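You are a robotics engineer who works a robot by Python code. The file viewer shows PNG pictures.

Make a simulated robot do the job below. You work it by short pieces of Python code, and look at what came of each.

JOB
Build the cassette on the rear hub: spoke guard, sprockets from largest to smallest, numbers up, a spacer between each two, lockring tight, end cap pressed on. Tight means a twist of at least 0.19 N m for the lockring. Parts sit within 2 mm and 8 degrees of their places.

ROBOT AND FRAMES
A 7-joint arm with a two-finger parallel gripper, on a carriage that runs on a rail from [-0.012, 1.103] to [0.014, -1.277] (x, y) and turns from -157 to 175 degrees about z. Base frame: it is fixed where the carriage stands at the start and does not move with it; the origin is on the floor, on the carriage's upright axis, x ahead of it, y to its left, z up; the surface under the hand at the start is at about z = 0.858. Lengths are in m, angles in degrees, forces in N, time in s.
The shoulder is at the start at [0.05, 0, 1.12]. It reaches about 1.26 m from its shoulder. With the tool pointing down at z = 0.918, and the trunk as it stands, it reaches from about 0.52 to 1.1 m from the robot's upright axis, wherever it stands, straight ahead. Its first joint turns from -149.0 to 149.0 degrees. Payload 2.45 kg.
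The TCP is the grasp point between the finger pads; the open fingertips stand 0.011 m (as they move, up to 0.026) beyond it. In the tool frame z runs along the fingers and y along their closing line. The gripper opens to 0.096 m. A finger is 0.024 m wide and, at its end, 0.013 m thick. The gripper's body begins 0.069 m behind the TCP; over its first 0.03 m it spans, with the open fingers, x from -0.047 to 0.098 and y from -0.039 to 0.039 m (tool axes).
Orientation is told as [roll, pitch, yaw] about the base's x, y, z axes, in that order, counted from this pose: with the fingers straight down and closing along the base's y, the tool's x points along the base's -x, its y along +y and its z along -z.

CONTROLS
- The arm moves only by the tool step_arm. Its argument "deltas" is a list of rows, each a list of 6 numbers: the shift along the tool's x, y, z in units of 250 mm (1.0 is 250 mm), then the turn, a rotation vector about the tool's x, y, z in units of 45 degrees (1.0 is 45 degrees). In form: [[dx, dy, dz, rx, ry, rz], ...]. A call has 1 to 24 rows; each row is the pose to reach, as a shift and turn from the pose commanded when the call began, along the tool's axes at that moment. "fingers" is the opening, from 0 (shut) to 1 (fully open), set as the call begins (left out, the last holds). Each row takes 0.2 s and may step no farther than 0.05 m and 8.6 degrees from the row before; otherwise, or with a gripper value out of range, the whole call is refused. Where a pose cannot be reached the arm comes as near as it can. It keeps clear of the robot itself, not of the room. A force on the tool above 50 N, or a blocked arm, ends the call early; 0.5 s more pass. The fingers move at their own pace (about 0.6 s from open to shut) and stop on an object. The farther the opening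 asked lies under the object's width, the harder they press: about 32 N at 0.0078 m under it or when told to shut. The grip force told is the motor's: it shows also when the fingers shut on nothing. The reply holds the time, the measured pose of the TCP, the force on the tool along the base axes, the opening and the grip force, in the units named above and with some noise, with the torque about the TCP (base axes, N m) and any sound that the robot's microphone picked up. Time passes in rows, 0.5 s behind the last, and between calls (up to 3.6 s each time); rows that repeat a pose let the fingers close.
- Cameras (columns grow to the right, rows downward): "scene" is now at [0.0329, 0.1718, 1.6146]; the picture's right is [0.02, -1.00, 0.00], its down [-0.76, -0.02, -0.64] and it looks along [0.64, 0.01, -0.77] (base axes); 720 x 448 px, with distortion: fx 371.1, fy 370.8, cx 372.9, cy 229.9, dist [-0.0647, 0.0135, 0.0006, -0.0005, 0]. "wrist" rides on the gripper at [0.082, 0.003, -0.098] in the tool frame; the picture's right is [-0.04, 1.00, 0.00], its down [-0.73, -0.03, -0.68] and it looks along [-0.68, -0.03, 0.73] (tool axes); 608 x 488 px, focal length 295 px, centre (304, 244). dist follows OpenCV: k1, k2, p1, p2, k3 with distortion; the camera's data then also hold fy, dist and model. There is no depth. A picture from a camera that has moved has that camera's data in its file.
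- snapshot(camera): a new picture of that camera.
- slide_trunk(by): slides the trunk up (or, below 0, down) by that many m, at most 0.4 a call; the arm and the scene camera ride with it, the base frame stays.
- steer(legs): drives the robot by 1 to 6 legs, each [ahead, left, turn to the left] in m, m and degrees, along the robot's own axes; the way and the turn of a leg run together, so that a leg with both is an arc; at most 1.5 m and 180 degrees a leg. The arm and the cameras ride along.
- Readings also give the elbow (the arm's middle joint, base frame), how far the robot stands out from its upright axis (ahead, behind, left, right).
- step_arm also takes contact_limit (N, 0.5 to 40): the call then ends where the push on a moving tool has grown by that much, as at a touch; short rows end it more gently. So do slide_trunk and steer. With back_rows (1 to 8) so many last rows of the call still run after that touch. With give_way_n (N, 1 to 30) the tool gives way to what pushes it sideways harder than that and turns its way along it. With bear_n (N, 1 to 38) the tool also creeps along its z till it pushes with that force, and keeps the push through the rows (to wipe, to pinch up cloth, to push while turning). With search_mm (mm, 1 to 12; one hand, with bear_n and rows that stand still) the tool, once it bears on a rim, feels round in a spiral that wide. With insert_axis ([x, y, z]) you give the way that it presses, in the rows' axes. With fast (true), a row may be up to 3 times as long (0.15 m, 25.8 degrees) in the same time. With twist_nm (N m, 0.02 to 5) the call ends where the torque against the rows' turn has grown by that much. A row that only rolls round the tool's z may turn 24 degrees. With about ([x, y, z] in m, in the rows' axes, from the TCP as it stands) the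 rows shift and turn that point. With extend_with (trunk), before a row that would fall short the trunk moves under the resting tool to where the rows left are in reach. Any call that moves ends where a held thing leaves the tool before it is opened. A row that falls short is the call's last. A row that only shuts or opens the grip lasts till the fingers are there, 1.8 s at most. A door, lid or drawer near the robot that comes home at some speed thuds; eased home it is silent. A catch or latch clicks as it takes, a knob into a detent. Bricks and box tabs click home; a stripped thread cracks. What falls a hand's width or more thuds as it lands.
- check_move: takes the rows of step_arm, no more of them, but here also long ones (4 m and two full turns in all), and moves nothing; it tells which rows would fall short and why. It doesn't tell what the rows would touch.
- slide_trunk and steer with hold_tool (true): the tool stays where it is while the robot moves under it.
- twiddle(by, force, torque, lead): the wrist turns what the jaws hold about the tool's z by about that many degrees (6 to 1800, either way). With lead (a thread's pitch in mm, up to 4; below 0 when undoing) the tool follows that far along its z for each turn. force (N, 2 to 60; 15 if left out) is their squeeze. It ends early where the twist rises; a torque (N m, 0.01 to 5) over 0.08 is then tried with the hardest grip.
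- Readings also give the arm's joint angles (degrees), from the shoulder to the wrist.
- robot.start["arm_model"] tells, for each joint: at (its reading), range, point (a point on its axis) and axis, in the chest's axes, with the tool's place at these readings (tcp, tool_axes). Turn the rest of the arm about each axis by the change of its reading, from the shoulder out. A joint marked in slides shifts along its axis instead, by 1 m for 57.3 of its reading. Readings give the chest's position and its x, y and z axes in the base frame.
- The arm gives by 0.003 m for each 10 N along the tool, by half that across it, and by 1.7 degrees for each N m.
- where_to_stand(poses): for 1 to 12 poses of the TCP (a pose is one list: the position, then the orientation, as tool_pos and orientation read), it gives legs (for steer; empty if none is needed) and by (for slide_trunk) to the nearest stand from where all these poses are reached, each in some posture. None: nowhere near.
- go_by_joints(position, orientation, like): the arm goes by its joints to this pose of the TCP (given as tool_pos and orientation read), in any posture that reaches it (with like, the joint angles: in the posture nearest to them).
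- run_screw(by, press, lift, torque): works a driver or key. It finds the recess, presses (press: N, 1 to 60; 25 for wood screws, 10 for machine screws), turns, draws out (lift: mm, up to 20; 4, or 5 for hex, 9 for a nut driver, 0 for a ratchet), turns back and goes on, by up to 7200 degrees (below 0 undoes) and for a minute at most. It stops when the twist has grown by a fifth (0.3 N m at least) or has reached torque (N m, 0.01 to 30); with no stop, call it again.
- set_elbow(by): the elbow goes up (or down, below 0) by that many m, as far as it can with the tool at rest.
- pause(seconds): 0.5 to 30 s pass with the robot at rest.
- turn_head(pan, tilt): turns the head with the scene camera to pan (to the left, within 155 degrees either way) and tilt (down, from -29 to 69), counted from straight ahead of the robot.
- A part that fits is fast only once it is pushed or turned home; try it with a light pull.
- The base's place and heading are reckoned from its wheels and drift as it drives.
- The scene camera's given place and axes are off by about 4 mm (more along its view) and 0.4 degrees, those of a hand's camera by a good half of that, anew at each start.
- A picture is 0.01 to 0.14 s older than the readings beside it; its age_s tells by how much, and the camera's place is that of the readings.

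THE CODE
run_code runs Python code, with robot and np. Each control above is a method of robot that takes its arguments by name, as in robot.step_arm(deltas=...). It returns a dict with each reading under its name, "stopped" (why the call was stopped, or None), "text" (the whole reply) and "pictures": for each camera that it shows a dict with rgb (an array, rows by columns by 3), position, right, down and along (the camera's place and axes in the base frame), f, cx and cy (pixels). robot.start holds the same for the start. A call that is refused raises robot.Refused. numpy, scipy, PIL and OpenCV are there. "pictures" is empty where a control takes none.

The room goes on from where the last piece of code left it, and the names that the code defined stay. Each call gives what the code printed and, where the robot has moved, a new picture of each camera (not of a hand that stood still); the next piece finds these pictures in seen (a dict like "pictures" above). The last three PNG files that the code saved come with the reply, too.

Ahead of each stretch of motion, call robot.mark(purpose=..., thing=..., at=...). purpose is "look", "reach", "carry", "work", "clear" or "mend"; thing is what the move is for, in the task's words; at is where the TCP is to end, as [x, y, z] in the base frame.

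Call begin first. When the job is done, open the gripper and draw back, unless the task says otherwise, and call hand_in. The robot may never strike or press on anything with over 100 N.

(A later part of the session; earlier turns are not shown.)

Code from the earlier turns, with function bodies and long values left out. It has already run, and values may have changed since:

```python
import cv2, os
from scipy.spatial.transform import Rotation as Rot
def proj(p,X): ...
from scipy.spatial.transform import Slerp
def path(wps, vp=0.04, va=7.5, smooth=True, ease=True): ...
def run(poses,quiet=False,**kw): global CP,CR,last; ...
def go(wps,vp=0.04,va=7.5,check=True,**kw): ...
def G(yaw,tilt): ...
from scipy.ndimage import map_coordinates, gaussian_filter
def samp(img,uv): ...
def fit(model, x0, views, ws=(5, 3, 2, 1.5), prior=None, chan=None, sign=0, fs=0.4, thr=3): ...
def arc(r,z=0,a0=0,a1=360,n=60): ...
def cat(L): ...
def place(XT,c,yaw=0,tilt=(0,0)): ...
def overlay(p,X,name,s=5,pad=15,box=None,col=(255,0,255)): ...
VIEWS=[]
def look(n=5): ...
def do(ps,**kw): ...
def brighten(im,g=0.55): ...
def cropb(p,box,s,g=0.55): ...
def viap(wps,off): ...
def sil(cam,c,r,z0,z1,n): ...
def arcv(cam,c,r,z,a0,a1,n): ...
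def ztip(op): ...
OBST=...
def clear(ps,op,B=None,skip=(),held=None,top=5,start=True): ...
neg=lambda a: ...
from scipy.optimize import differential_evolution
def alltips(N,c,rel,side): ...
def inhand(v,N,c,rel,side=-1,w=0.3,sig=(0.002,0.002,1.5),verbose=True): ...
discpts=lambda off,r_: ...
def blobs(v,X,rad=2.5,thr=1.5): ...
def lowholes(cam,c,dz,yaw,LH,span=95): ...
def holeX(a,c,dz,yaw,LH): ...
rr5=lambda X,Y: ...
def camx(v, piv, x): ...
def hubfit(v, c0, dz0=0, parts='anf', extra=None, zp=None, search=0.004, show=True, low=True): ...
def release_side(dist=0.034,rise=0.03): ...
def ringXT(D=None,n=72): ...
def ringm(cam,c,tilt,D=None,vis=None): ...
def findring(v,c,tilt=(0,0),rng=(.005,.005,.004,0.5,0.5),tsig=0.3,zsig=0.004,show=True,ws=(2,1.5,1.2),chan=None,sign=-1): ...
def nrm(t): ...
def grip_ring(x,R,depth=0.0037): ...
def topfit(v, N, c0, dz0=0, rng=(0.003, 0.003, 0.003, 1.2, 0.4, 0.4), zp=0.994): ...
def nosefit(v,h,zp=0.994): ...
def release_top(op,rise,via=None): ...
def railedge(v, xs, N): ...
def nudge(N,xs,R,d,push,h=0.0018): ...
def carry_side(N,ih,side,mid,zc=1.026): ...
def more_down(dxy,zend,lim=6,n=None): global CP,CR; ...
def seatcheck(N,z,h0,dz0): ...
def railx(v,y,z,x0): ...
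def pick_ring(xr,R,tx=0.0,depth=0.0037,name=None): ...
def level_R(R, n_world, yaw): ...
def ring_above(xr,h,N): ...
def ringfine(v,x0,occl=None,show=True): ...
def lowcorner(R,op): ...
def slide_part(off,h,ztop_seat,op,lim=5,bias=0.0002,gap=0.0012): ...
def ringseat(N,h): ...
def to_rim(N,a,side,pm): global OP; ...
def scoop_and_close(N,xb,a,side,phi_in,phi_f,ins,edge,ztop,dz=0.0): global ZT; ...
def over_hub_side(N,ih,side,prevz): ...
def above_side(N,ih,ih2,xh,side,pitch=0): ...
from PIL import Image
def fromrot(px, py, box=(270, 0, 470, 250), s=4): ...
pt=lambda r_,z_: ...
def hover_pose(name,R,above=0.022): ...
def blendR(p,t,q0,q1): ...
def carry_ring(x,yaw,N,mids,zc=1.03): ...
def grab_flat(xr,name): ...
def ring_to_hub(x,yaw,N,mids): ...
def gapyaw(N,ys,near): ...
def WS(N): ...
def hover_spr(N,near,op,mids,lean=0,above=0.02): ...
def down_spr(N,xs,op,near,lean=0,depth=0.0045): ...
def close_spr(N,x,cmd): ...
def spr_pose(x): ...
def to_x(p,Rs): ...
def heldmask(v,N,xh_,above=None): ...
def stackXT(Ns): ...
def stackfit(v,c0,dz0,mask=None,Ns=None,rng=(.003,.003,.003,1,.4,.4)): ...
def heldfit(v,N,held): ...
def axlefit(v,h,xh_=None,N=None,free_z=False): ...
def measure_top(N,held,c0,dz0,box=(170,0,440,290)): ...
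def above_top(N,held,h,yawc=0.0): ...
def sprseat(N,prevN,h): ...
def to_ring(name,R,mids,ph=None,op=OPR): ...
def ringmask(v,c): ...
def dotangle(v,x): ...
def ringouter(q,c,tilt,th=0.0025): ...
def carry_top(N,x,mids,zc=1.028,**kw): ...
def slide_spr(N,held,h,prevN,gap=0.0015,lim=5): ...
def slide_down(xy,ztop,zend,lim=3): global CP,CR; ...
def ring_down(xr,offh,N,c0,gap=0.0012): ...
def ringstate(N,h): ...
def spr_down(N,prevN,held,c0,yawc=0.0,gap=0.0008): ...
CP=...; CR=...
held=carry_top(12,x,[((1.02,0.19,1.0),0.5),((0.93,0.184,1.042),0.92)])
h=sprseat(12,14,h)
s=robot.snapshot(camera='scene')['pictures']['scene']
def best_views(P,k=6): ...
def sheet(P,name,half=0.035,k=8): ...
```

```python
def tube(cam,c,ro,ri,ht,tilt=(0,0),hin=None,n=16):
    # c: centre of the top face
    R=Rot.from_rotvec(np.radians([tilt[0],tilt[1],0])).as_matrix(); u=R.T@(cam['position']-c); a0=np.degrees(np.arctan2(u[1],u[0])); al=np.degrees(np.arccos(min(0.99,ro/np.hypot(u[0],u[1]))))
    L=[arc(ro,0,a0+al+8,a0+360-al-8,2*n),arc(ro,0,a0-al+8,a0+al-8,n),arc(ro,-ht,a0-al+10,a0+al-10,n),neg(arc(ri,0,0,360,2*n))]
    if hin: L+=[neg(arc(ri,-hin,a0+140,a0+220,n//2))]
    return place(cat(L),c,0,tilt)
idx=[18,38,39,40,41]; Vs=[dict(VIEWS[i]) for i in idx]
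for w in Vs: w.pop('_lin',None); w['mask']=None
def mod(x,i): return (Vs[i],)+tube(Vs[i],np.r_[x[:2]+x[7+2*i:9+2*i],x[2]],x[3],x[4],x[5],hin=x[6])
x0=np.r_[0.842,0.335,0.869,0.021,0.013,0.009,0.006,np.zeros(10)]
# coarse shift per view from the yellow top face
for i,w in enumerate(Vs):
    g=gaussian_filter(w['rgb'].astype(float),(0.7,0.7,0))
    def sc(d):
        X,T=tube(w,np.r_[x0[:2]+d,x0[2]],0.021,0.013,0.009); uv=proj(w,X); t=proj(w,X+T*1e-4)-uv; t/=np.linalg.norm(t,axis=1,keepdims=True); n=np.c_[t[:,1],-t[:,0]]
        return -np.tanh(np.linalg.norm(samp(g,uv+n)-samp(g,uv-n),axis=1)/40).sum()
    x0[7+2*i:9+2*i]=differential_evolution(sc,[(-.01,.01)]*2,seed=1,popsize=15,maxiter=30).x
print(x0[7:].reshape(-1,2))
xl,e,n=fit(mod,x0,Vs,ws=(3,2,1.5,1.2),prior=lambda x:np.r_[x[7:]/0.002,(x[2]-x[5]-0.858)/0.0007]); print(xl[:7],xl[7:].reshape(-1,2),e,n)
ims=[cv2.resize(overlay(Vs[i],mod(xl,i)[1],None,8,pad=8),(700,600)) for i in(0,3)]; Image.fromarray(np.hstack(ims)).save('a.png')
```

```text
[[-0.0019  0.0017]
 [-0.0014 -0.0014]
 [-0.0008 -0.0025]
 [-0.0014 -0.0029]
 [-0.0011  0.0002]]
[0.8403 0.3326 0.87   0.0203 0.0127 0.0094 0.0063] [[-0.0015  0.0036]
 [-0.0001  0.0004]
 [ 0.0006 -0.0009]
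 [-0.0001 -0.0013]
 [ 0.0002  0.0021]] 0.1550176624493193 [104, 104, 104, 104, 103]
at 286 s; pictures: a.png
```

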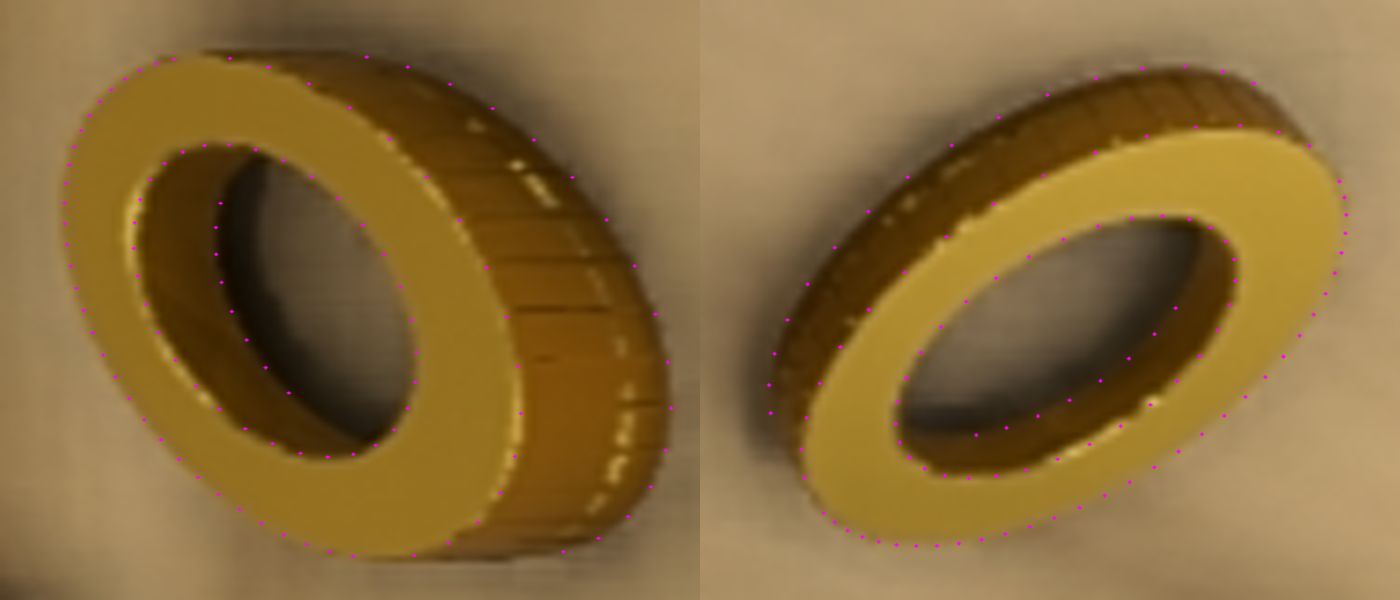

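```python
LK=np.array([0.8405,0.3330,0.8685]); OBST['lock']=(LK[:2],0.021,0.858,0.869)
R=G(-35,0); op=0.056; ph=LK+[0,0,0.02]-R@np.array([0,0,ztip(op)]); sl=Slerp([0,1],Rot.from_matrix([CR,R]))
ps=path([((0.872,0.24,1.058),sl(0.25).as_matrix()),((0.845,0.325,0.99),sl(0.7).as_matrix()),(ph,R)],0.04,8.0); cl=clear(ps,op,top=4); print(len(ps),cl)
if cl[0][1]>8:
    robot.mark(purpose='reach',thing='lockring',at=list(map(float,ph)))
    r=do(ps,fingers=op/0.096)
    v=look(); Image.fromarray(cropb(v,(230,100,480,330),5,0.8)).save('a.png')
```

```text
12 [(('finger', 'axle'), np.float64(19.9), 1.7), (('finger', 'lock'), np.float64(20.7), 12), (('finger', 'boards'), np.float64(31.0), 12), (('finger', 'hub'), np.float64(31.4), 0.7)]
{'stopped': None, 'clock': 288.7, 'tool_pos': [0.8435, 0.335, 0.9118], 'orientation': [-0.1, -0.1, -34.9], 'wrist_force': [-1.0, -0.6, -1.0], 'moment': [-0.01, 0.06, 0.01], 'opening': 0.0559, 'grip_force': 0.0, 'joint angles': [-3.9, 90.6, 9.7, 9.7, 0.0, -90.7, 38.8], 'robot x, y, heading': [-0.0022, 0.2814, 0.0], 'chest position': [-0.0029, 0.2809, 1.1203]}
{"joints allow a turn about the tool's z of": [130.0, -210.0]}
  meas-cmd mm [3.   2.   0.34] deg [-0.1393 -0.0247  0.0999]
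at 289 s; pictures: scene, wrist, a.png
```

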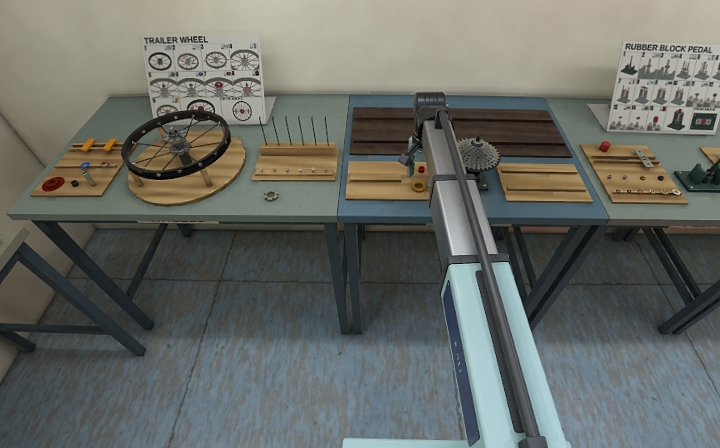

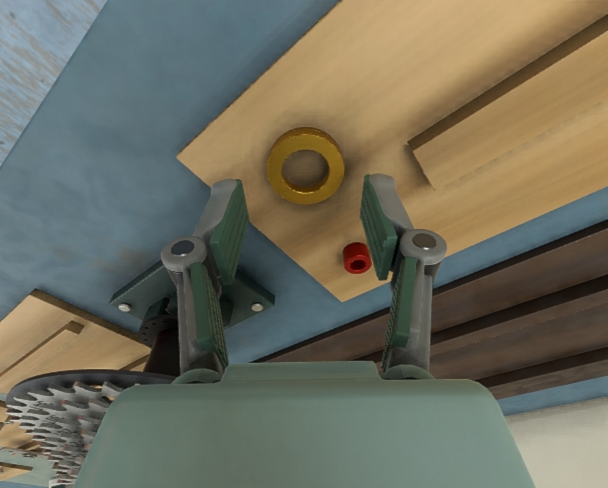

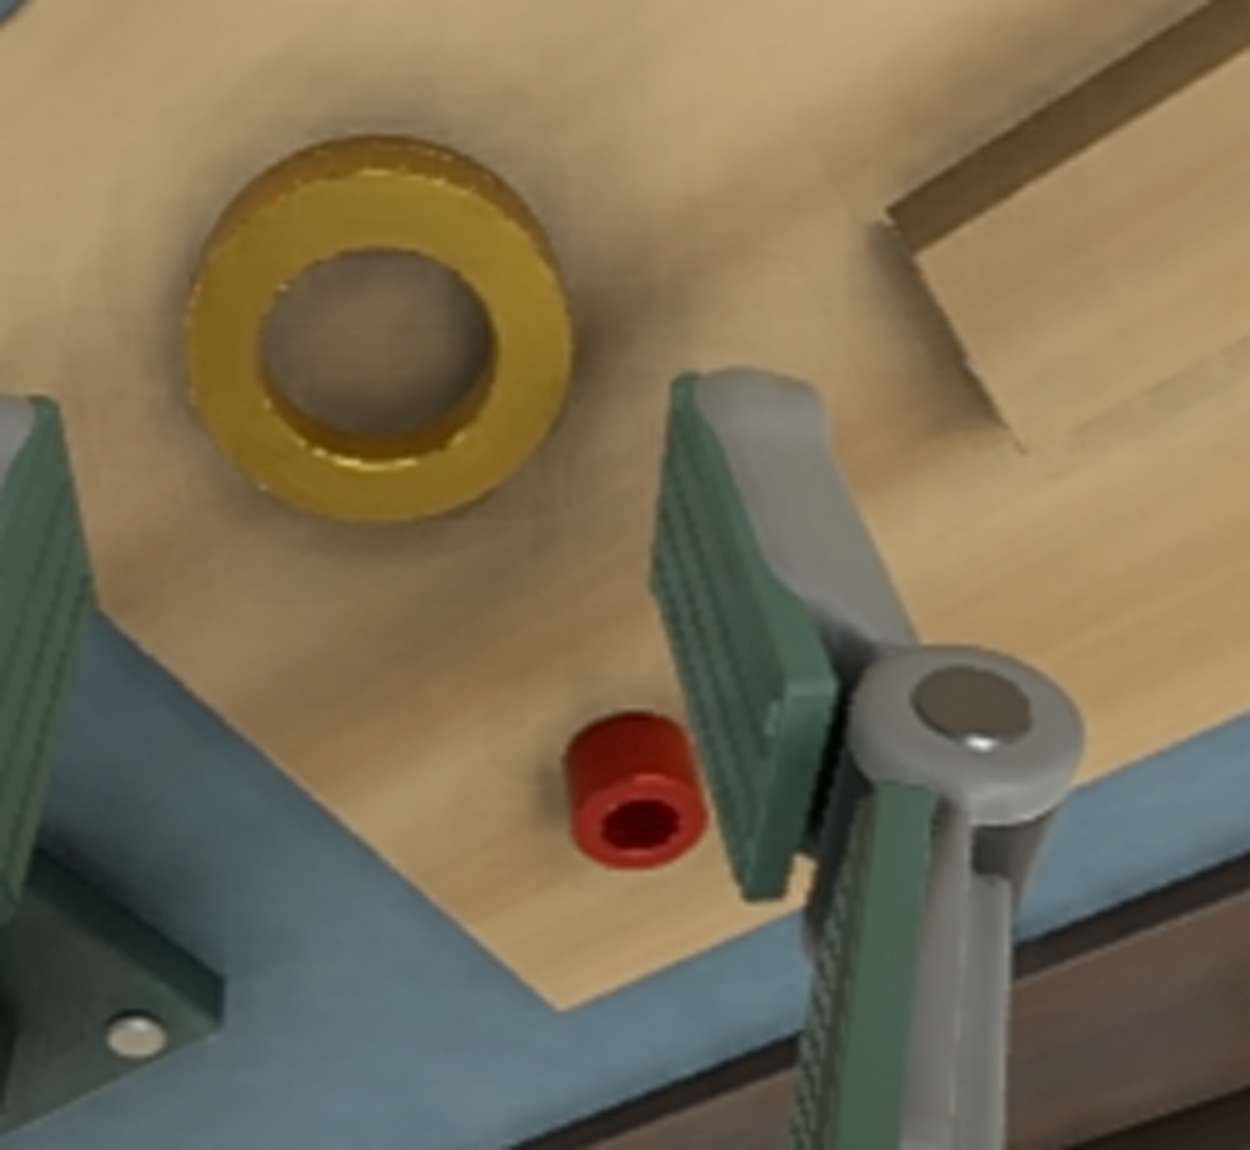

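```python
def findtube(v,c,D,tilt=(0,0),rng=(.004,.004,.003),free='',zsig=0.002,tsig=0.3,show=True,mask=None,inner=True):
    q=dict(v); q.pop('_lin',None); g=gaussian_filter(q['rgb'].astype(float),(0.7,0.7,0))
    if mask is not None: q['mask']=q['mask']|mask
    mk=q['mask']
    def sc(c_):
        X,T=tube(q,c_,D[0],D[1],D[2],tilt); uv=proj(q,X); t=proj(q,X+T*1e-4)-uv; t/=np.linalg.norm(t,axis=1,keepdims=True); n=np.c_[t[:,1],-t[:,0]]
        ok=~mk[np.clip(uv[:,1].astype(int),0,487),np.clip(uv[:,0].astype(int),0,607)]
        return -(np.tanh(np.linalg.norm(samp(g,uv+n)-samp(g,uv-n),axis=1)/40)*ok).sum()
    c=np.array(c,float); c1=differential_evolution(sc,list(zip(c-rng,c+rng)),seed=1,popsize=12,maxiter=30,polish=False).x if rng is not None else c
    ds=0.002 if free else 0.00002
    m=lambda x,_:(q,)+tube(q,x[:3],x[5],x[6],x[7],x[3:5],hin=D[3] if inner else None)
    x,e,n=fit(m,np.r_[c1,tilt,D[:3]],[q],ws=(2,1.5,1.2),prior=lambda x:np.r_[(x[2]-c[2])/zsig,(x[3:5]-tilt)/tsig,(x[5:]-D[:3])/ds]*0.3)
    if show: print('tube',x,round(e,2),n,'tool',CR.T@(x[:3]-CP))
    v['_tube']=m(x,0)[1]; return x
LD=np.array([0.0205,0.0128,0.0094,0.0063])
xl=findtube(v,[0.839,0.333,0.8672],LD,free=True,zsig=0.00005)
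overlay(v,v['_tube'],'a.png',None,pad=15)
xc_=findtube(v,[0.917,0.322,0.872],np.array([0.01,0.0055,0.014,0.0]),rng=(.006,.006,.002),free=True,zsig=0.00005,inner=False)
overlay(v,v['_tube'],'b.png',None,pad=10)
```

```text
tube [ 0.8399  0.3348  0.8672 -0.0901 -0.5531  0.0205  0.0127  0.0092] 0.1 [104] tool [0.0016 0.0011 0.0443]
tube [ 0.9145  0.3229  0.872  -0.0166  0.1829  0.0091  0.0051  0.0127] 0.13 [85] tool [-0.0665  0.0342  0.0395]
at 289 s; pictures: a.png, b.png
```

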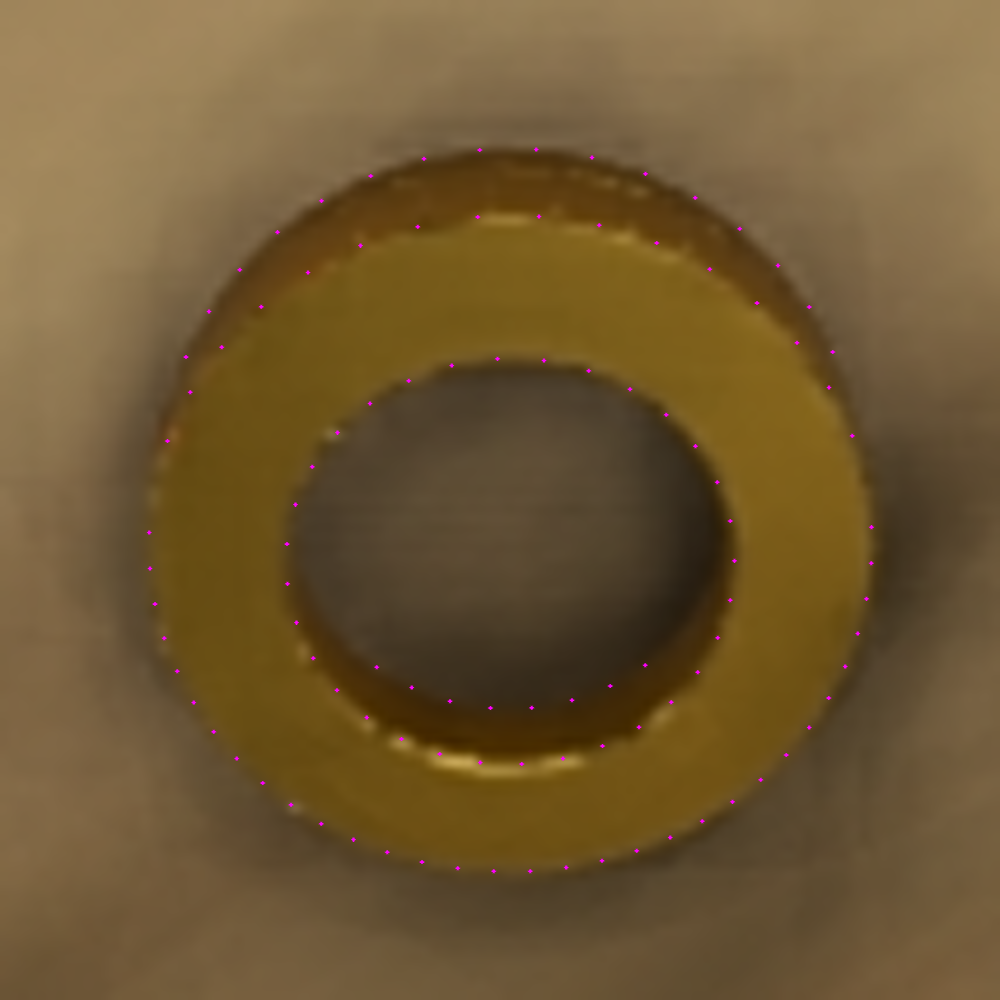

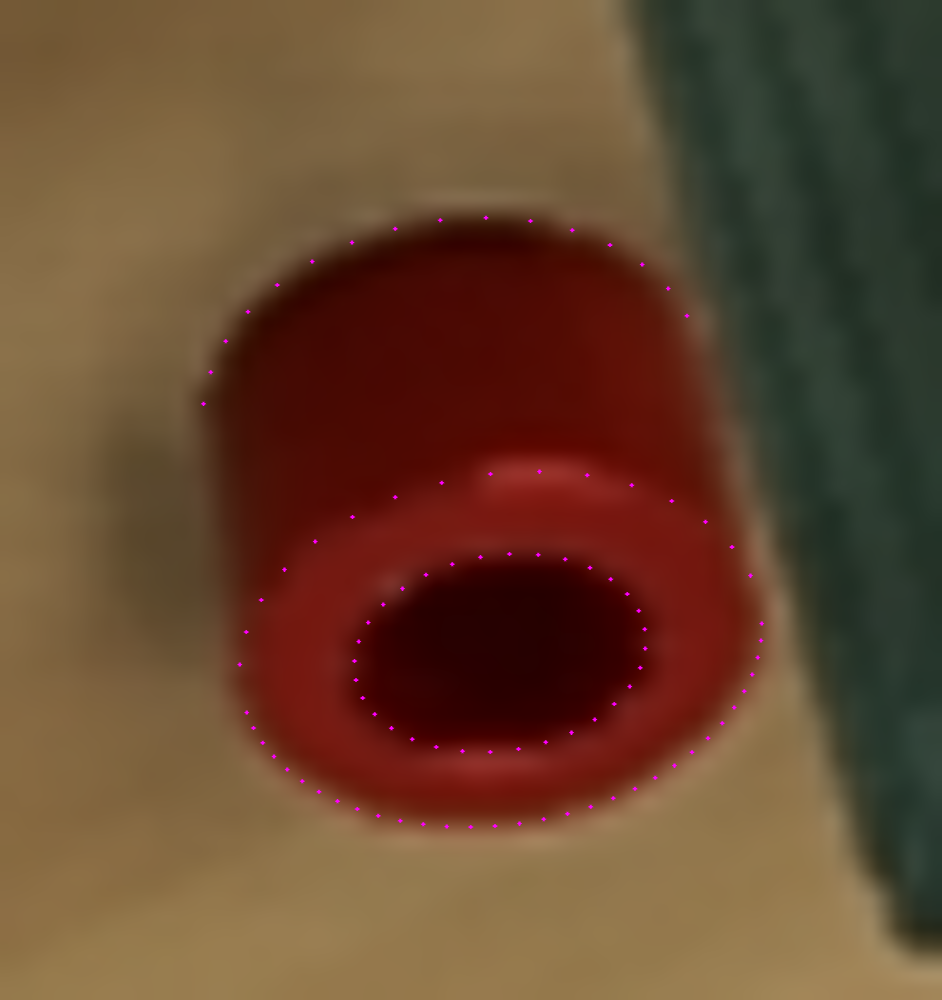

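```python
LD=np.array([0.0205,0.0127,0.0093,0.0063]); OBST.pop('lock',None)
R=CR.copy(); gp=xl[:3]-R@np.array([-0.001,0,ztip(0.041)-0.0065])
ps=path([(gp+[0,0,0.012],R),(gp,R)],0.007); print(clear(ps,0.056,top=3))
robot.mark(purpose='reach',thing='lockring',at=list(map(float,gp)))
r=run(ps,contact_limit=4)
v=look(); xl=findtube(v,xl[:3],LD,rng=(.003,.003,.003),zsig=0.005); t=CR.T@(xl[:3]-CP); print('tips below top mm',(ztip(0.041)-t[2])*1000)
overlay(v,v['_tube'],'a.png',None,pad=30)
```

```text
[(('finger', 'boards'), np.float64(5.2), 5), (('finger', 'table'), np.float64(10.7), 5), (('body', 'guard'), np.float64(24.4), 5)]
{'stopped': None, 'clock': 290.4, 'tool_pos': [0.8406, 0.3366, 0.8865], 'orientation': [0.0, 0.0, -35.0], 'wrist_force': [0.6, 0.4, 0.3], 'moment': [0.0, 0.03, -0.01], 'opening': 0.0559, 'grip_force': 0.0, 'joint angles': [-4.1, 88.8, 9.6, 9.7, 0.0, -88.8, 39.0], 'robot x, y, heading': [-0.0022, 0.2814, 0.0], 'chest position': [-0.0028, 0.2809, 1.1203]}
{"joints allow a turn about the tool's z of": [130.0, -210.0]}
  meas-cmd mm [1.5504 1.1914 0.8712] deg [ 0.  0. -0.]
tube [ 0.8402  0.3347  0.8668 -0.1513 -0.5998  0.0205  0.0127  0.0093] 0.12 [104] tool [-0.0013  0.0001  0.0188]
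tips below top mm 6.119901648647022
at 290 s; pictures: scene, wrist, a.png
```

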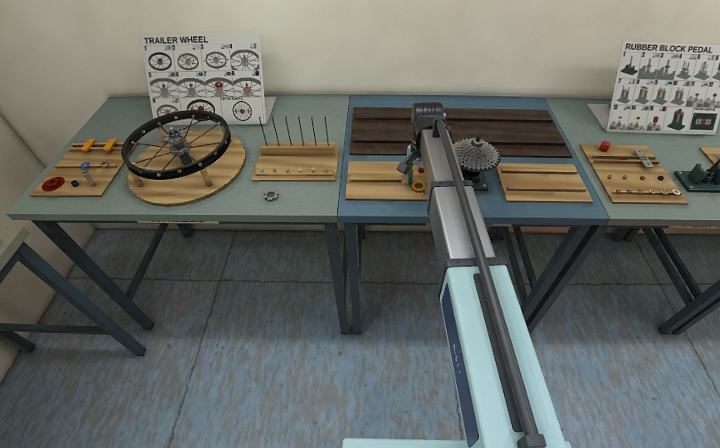

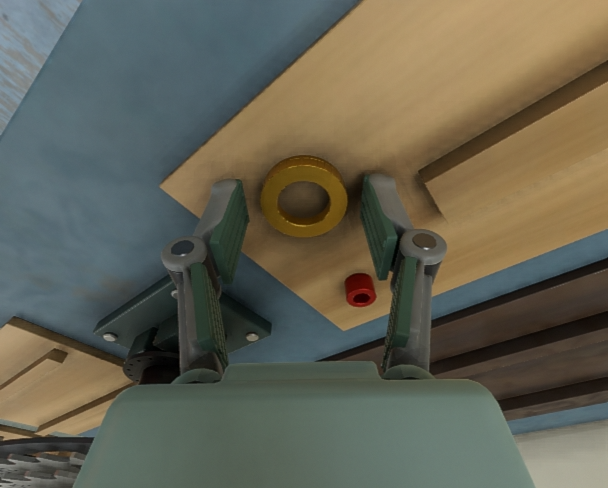

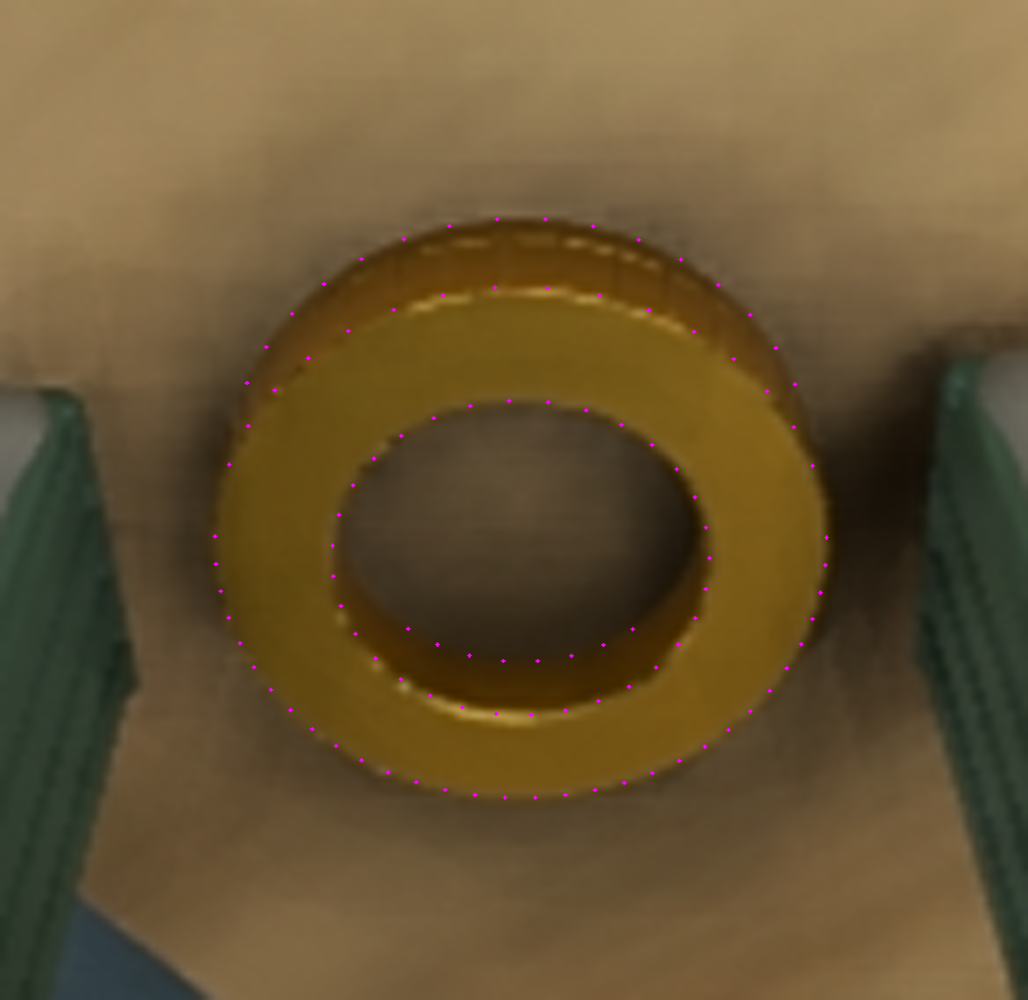

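```python
r=run([(CP,CR)],fingers=0.034/0.096)
v=look(); xl=findtube(v,xl[:3],LD,rng=(.002,.002,.002),zsig=0.005,tsig=3); t=CR.T@(xl[:3]-CP); print('tips below top mm',(ztip(r['opening'])-t[2])*1000)
overlay(v,v['_tube'],'a.png',None,pad=30)
```

```text
{'stopped': None, 'clock': 291.3, 'tool_pos': [0.8404, 0.3365, 0.8863], 'orientation': [0.0, 0.0, -35.0], 'wrist_force': [-0.4, 0.9, -0.8], 'moment': [0.0, 0.01, 0.01], 'opening': 0.0411, 'grip_force': 24.9, 'joint angles': [-4.1, 88.8, 9.6, 9.7, 0.0, -88.8, 39.0], 'robot x, y, heading': [-0.0022, 0.2814, 0.0], 'chest position': [-0.0029, 0.2808, 1.1203]}
{'mean force': [0.15, 0.15, 0.06], "joints allow a turn about the tool's z of": [130.0, -210.0]}
  meas-cmd mm [1.3504 1.0914 0.6712] deg [ 0.  0. -0.]
tube [ 0.8404  0.3344  0.8669 -0.2504 -0.8769  0.0205  0.0127  0.0093] 0.12 [91] tool [-0.0017 -0.0001  0.0187]
tips below top mm 6.186962831070134
at 291 s; pictures: scene, wrist, a.png
```

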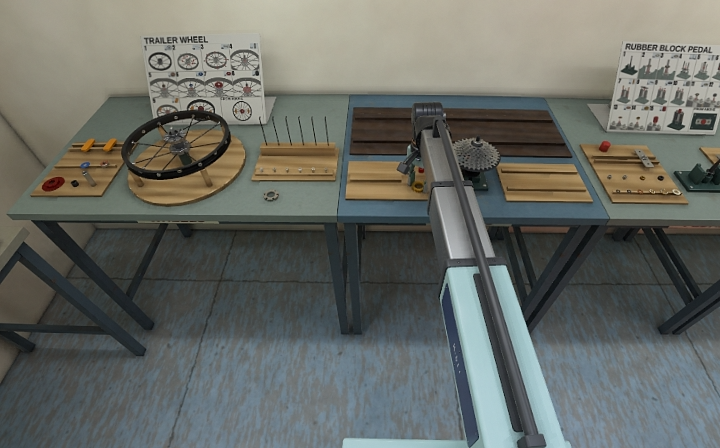

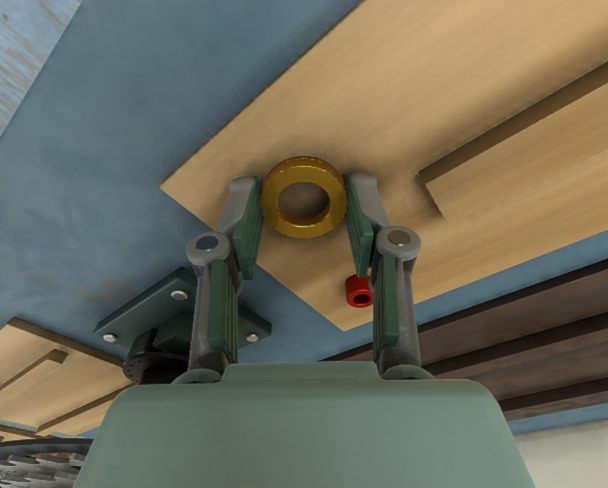

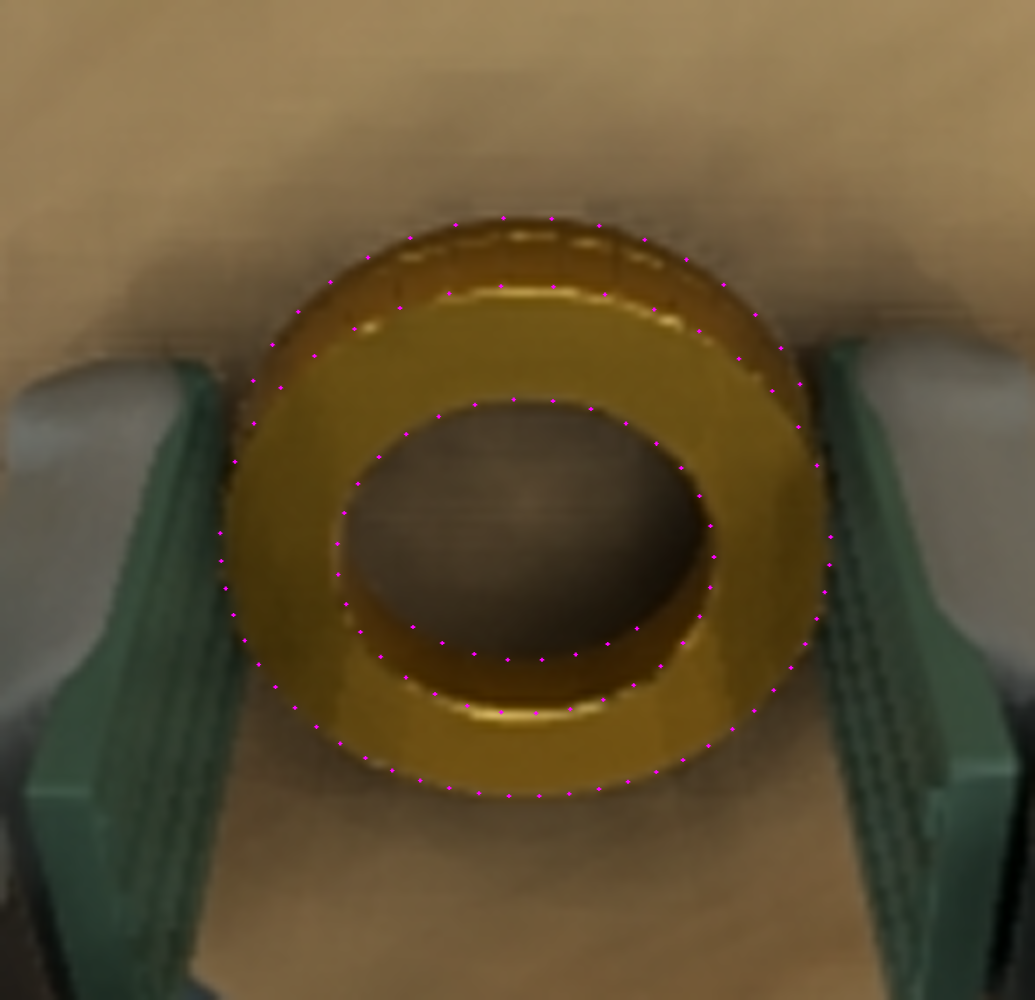

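```python
k=1.012; C0=CR.T@(v['position']-CP); offL=C0+(CR.T@(xl[:3]-CP)-C0)*k; LD=LD*k; print(offL,LD)
R=G(45,0); sl=Slerp([0,1],Rot.from_matrix([CR,R])); c=CP+CR@offL
wps=viap([(c+[0,0,0.05],sl(0.1).as_matrix()),((0.85,0.305,1.0),sl(0.5).as_matrix()),((0.875,0.225,1.047),sl(0.85).as_matrix()),((0.8865,0.1808,1.034),R)],offL)
a=np.linspace(0,6.28,24); heldp=np.vstack([offL+np.c_[np.cos(a),np.sin(a),0*a]*0.021+[0,0,z_] for z_ in(0,0.0095)])
ps=path(wps,0.04,7.5); cl=clear(ps[1:],0.041,held=heldp,start=False,top=4); print(len(ps),cl)
if cl[0][1]>7:
    robot.mark(purpose='carry',thing='lockring',at=list(map(float,ps[-1][0])))
    r=do(ps)
    def tubemask(v,c,D):
        m=np.zeros(v['mask'].shape,np.uint8); X=np.vstack([arc(D[0]+0.001,z_)[0]+c for z_ in(0,-D[2])]); cv2.fillConvexPoly(m,cv2.convexHull(proj(v,X).round().astype(np.int32)),1); return cv2.dilate(m,np.ones((3,3)))>0
    v=look(); xl=findtube(v,CP+CR@offL,LD,rng=(.001,.001,.001),zsig=0.005,tsig=3,inner=False); h=stackfit(v,[0.8865,0.1808],0,tubemask(v,xl[:3],LD))
    Image.fromarray(overlay(v,np.vstack([v['_stack'][::3],v['_tube']]),None,4,box=(170,0,440,290))).save('a.png')
```

```text
[-0.0027 -0.0001  0.0201] [0.0207 0.0129 0.0094 0.0064]
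12 [(('held', 'axle'), np.float64(14.0), 9), (('finger', 'axle'), np.float64(18.7), 9), (('held', 'hub'), np.float64(24.6), 10), (('finger', 'hub'), np.float64(29.3), 10)]
{'stopped': None, 'clock': 294.4, 'tool_pos': [0.8871, 0.1793, 1.0563], 'orientation': [0.1, -0.1, 44.7], 'wrist_force': [-0.3, -0.1, -0.6], 'moment': [-0.01, 0.04, -0.02], 'opening': 0.0411, 'grip_force': 25.2, 'joint angles': [6.9, 100.3, 11.4, 11.5, 0.2, -100.2, -51.7], 'robot x, y, heading': [-0.0022, 0.2814, 0.0], 'chest position': [-0.0028, 0.2808, 1.1203]}
{"joints allow a turn about the tool's z of": [220.0, -120.0]}
  meas-cmd mm [2.5899 0.3091 2.1799] deg [ 0.1414 -0.0004 -0.2999]
tube [ 0.8864  0.1807  1.0345  0.3524 -0.1115  0.0207  0.0129  0.0094] 0.15 [82] tool [-0.0025 -0.0001  0.0197]
stack [ 0.8853  0.1818 -0.0026 -0.1794 -0.0081  0.2716] 0.34 0.26 [936]
at 294 s; pictures: scene, wrist, a.png
```

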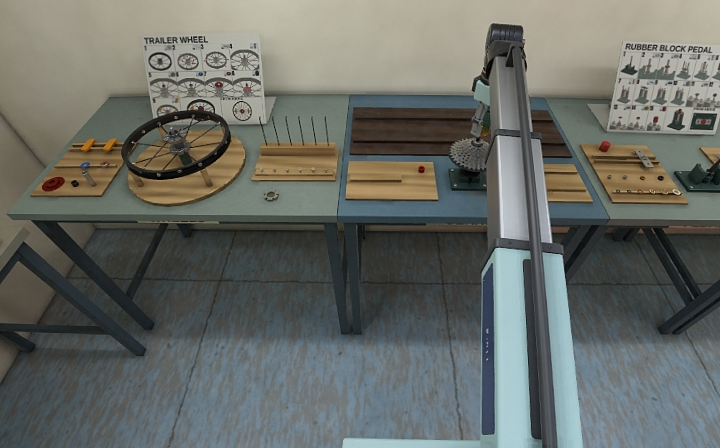

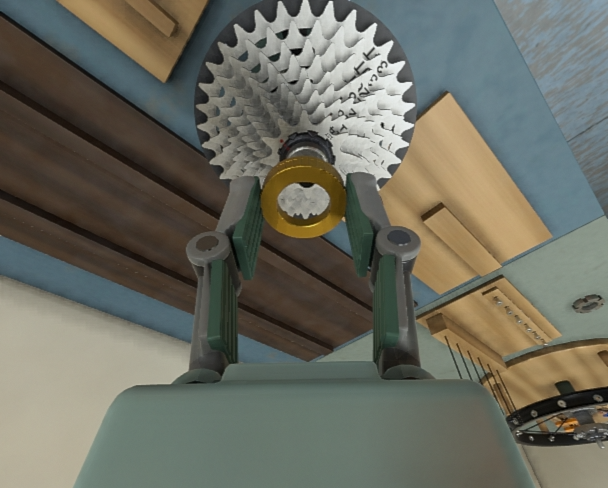

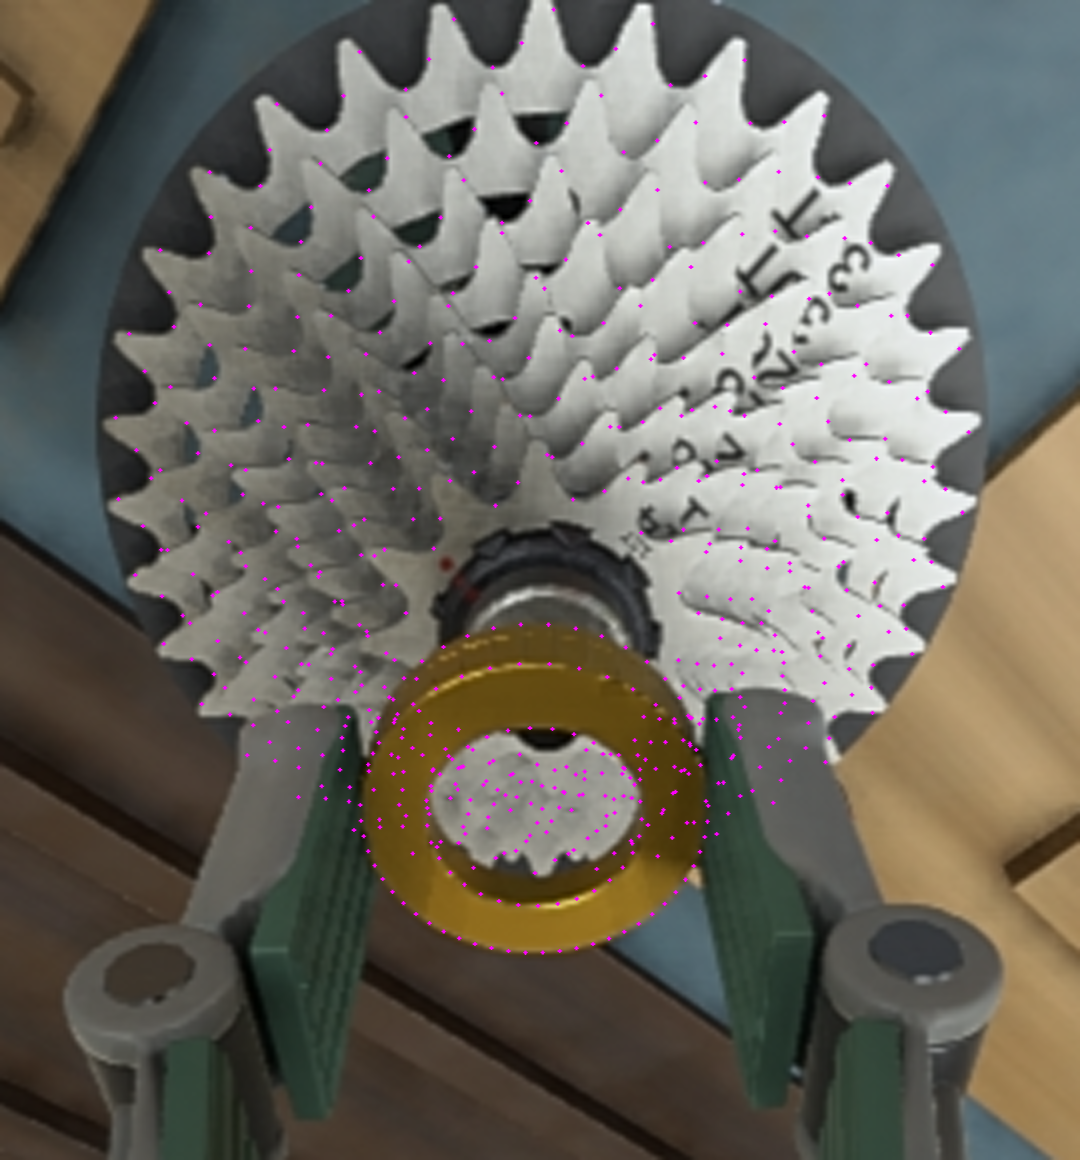

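```python
r=go([(np.r_[0.8858,0.1815,1.009]-CR@offL,CR.copy())],vp=0.012)
def measure_lock(c0,dz0,fitring=True):
    v=look(); xl=findtube(v,CP+CR@offL,LD,rng=None,zsig=0.002,tsig=3,inner=False) if fitring else np.r_[CP+CR@offL,0,0]
    h=stackfit(v,c0,dz0,tubemask(v,xl[:3],LD)); c=CP+CR@offL
    q=dict(v); q.pop('_lin',None)
    m=lambda x,_:(q,)+cat([sil(q,x[:2],0.0047,1.006+h[2],1.012+h[2],8),arcv(q,x[:2],0.0044,1.0147+h[2],100,260,12)])
    ha,e,n=fit(m,h[:2],[q],ws=(2,1.5,1.2)); print('axle',ha,round(e,2),n)
    hh=np.r_[h[:2]*0.5+ha*0.5,h[2:]]; print('d mm',(hh[:2]-c[:2])*1000,'top z',c[2]-h[2],'fit top z',xl[2]-h[2])
    Image.fromarray(brighten(overlay(v,np.vstack([v['_tube'] if fitring else c[None],m(ha,0)[1]]),None,8,box=(240,135,370,260)),0.7)).save('a.png'); return hh,xl
h,xl=measure_lock([0.8858,0.1815],-0.001)
```

```text
{'stopped': None, 'clock': 296.0, 'tool_pos': [0.8864, 0.1803, 1.0283], 'orientation': [0.1, -0.1, 45.1], 'wrist_force': [0.8, 0.0, 0.5], 'moment': [0.02, 0.04, 0.03], 'opening': 0.0411, 'grip_force': 24.9, 'joint angles': [6.8, 98.5, 11.3, 11.3, 0.1, -98.4, -51.9], 'robot x, y, heading': [-0.0022, 0.2814, 0.0], 'chest position': [-0.0028, 0.2809, 1.1203]}
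{"joints allow a turn about the tool's z of": [220.0, -120.0]}
  meas-cmd mm [ 2.5899  0.6091 -0.8201] deg [0.1414 0.0001 0.1001]
tube [ 0.8856  0.1814  1.0094  0.0993 -0.0377  0.0207  0.0129  0.0094] 0.18 [83] tool [-0.0025 -0.0001  0.0197]
stack [ 0.8853  0.1819 -0.0006 -0.0159 -0.0668  0.1218] 0.31 0.28 [845]
axle [0.8854 0.1821] 0.18 [27]
d mm [-0.4348  0.4902] top z 1.0095988672408223 fit top z 1.0099705467822113
at 296 s; pictures: scene, wrist, a.png
```

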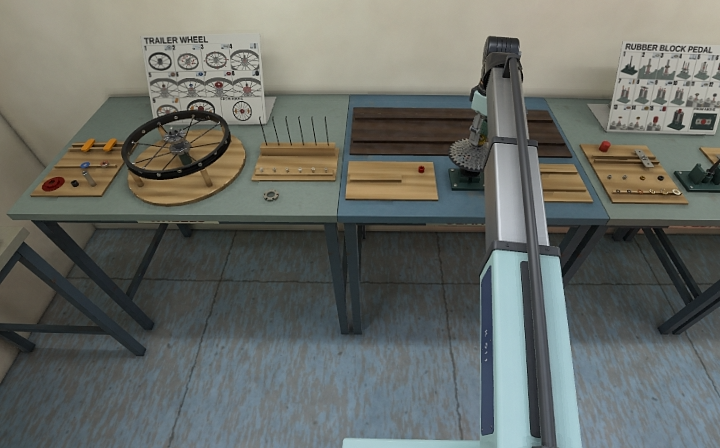

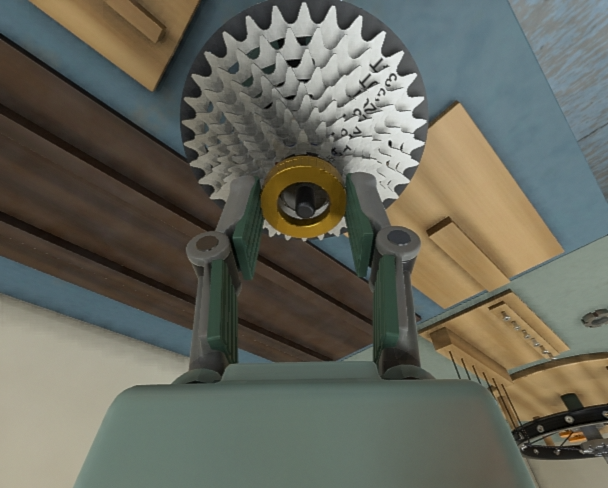

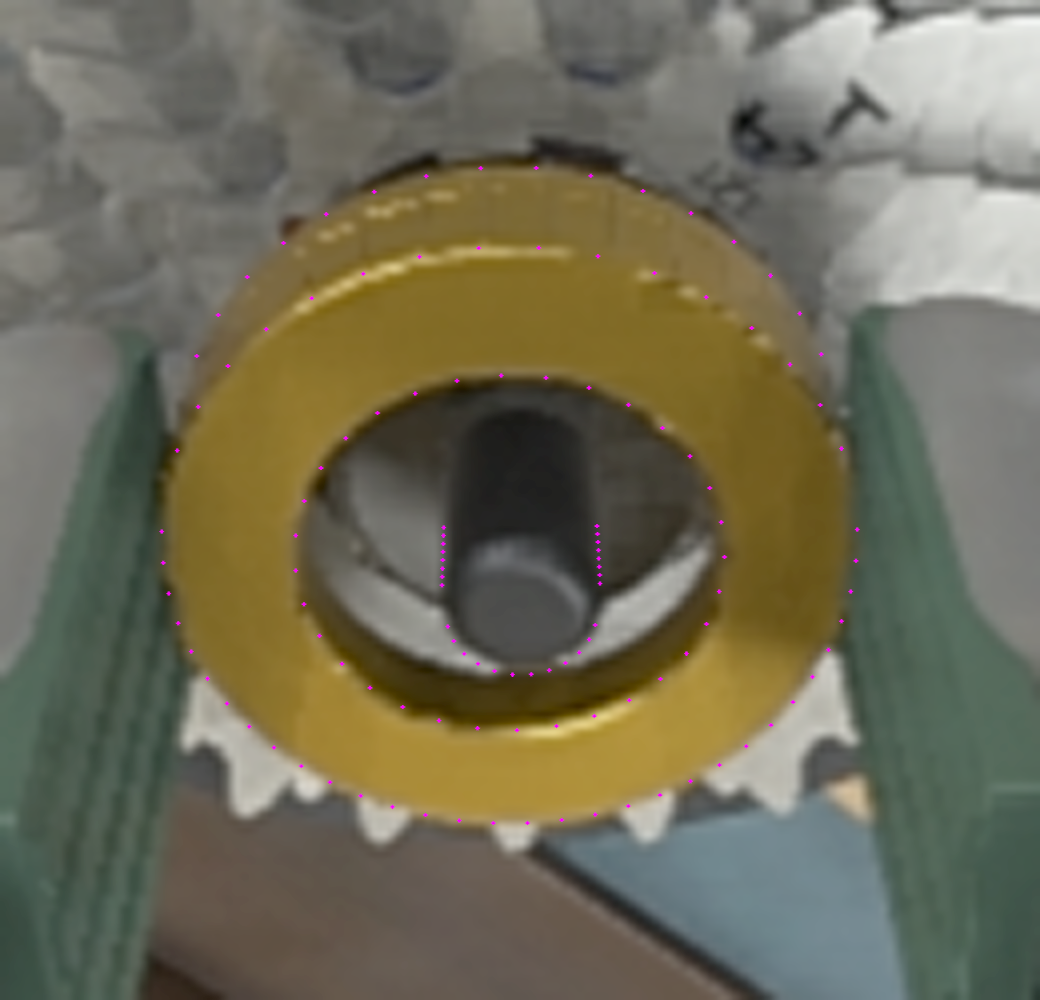

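```python
d=h[:2]-(CP+CR@offL)[:2]; Rk=CR.copy(); xy=CP[:2]+d; z0=CP[2]
ps=[(np.r_[xy,z0-dz_],Rk) for dz_ in (0.0008,0.0025,0.0042,0.0059,0.0076,0.0093,0.011)]
r=run(ps,contact_limit=3)
if r['stopped']: CR=Rk; CP=np.r_[xy,r['tool_pos'][2]]
print(r['text'][-400:])
h,xl=measure_lock(h[:2],-0.001)
```

```text
{'stopped': "stopped in row 6: the force on the tool changed by as much as was asked; the commanded pose now lies on the row's line, as far along as the tool got", 'clock': 297.7, 'tool_pos': [0.8853, 0.1804, 1.0225], 'orientation': [0.1, -0.2, 45.3], 'wrist_force': [-1.4, 1.1, 0.9], 'moment': [0.01, -0.02, 0.01], 'opening': 0.0405, 'grip_force': 19.3, 'joint angles': [6.8, 98.1, 11.2, 11.3, 0.2, -98.0, -52.1], 'robot x, y, heading': [-0.0022, 0.2814, 0.0], 'chest position': [-0.0029, 0.2809, 1.1203]}
{"joints allow a turn about the tool's z of": [220.0, -120.0], 'stopped in row 6': "the force on the tool changed by as much as was asked; the commanded pose now lies on the row's line, as far along as the tool got"}
  meas-cmd mm [1.9247 0.2188 4.3799] deg [ 0.2123 -0.0702  0.3002]
p): [-0.625, 0.085]
robot x, y, heading: [-0.0022, 0.2814, 0.0]
stands out: [0.933, 0.267, 1.033, 1.77]
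chest position: [-0.0029, 0.2809, 1.1203]
chest axes: [[1.0, -0.0007, 0.0], [0.0007, 1.0, -0.0001], [0.0, 0.0001, 1.0]]
head pan, tilt: [1.3, 49.9]
stopped in row 6: the force on the tool changed by as much as was asked; the commanded pose now lies on the row's line, as far along as the tool got
tube [0.8856 0.1823 1.0026 0.2224 0.2    0.0207 0.0129 0.0094] 0.15 [82] tool [-0.0031 -0.0001  0.0199]
stack [ 0.8855  0.1819 -0.0007 -0.0454 -0.0421 -0.2155] 0.31 0.29 [829]
axle [0.8852 0.1819] 0.09 [27]
d mm [-0.0139 -0.087 ] top z 1.003088469165903 fit top z 1.0032857761836644
at 298 s; pictures: scene, wrist, a.png
```

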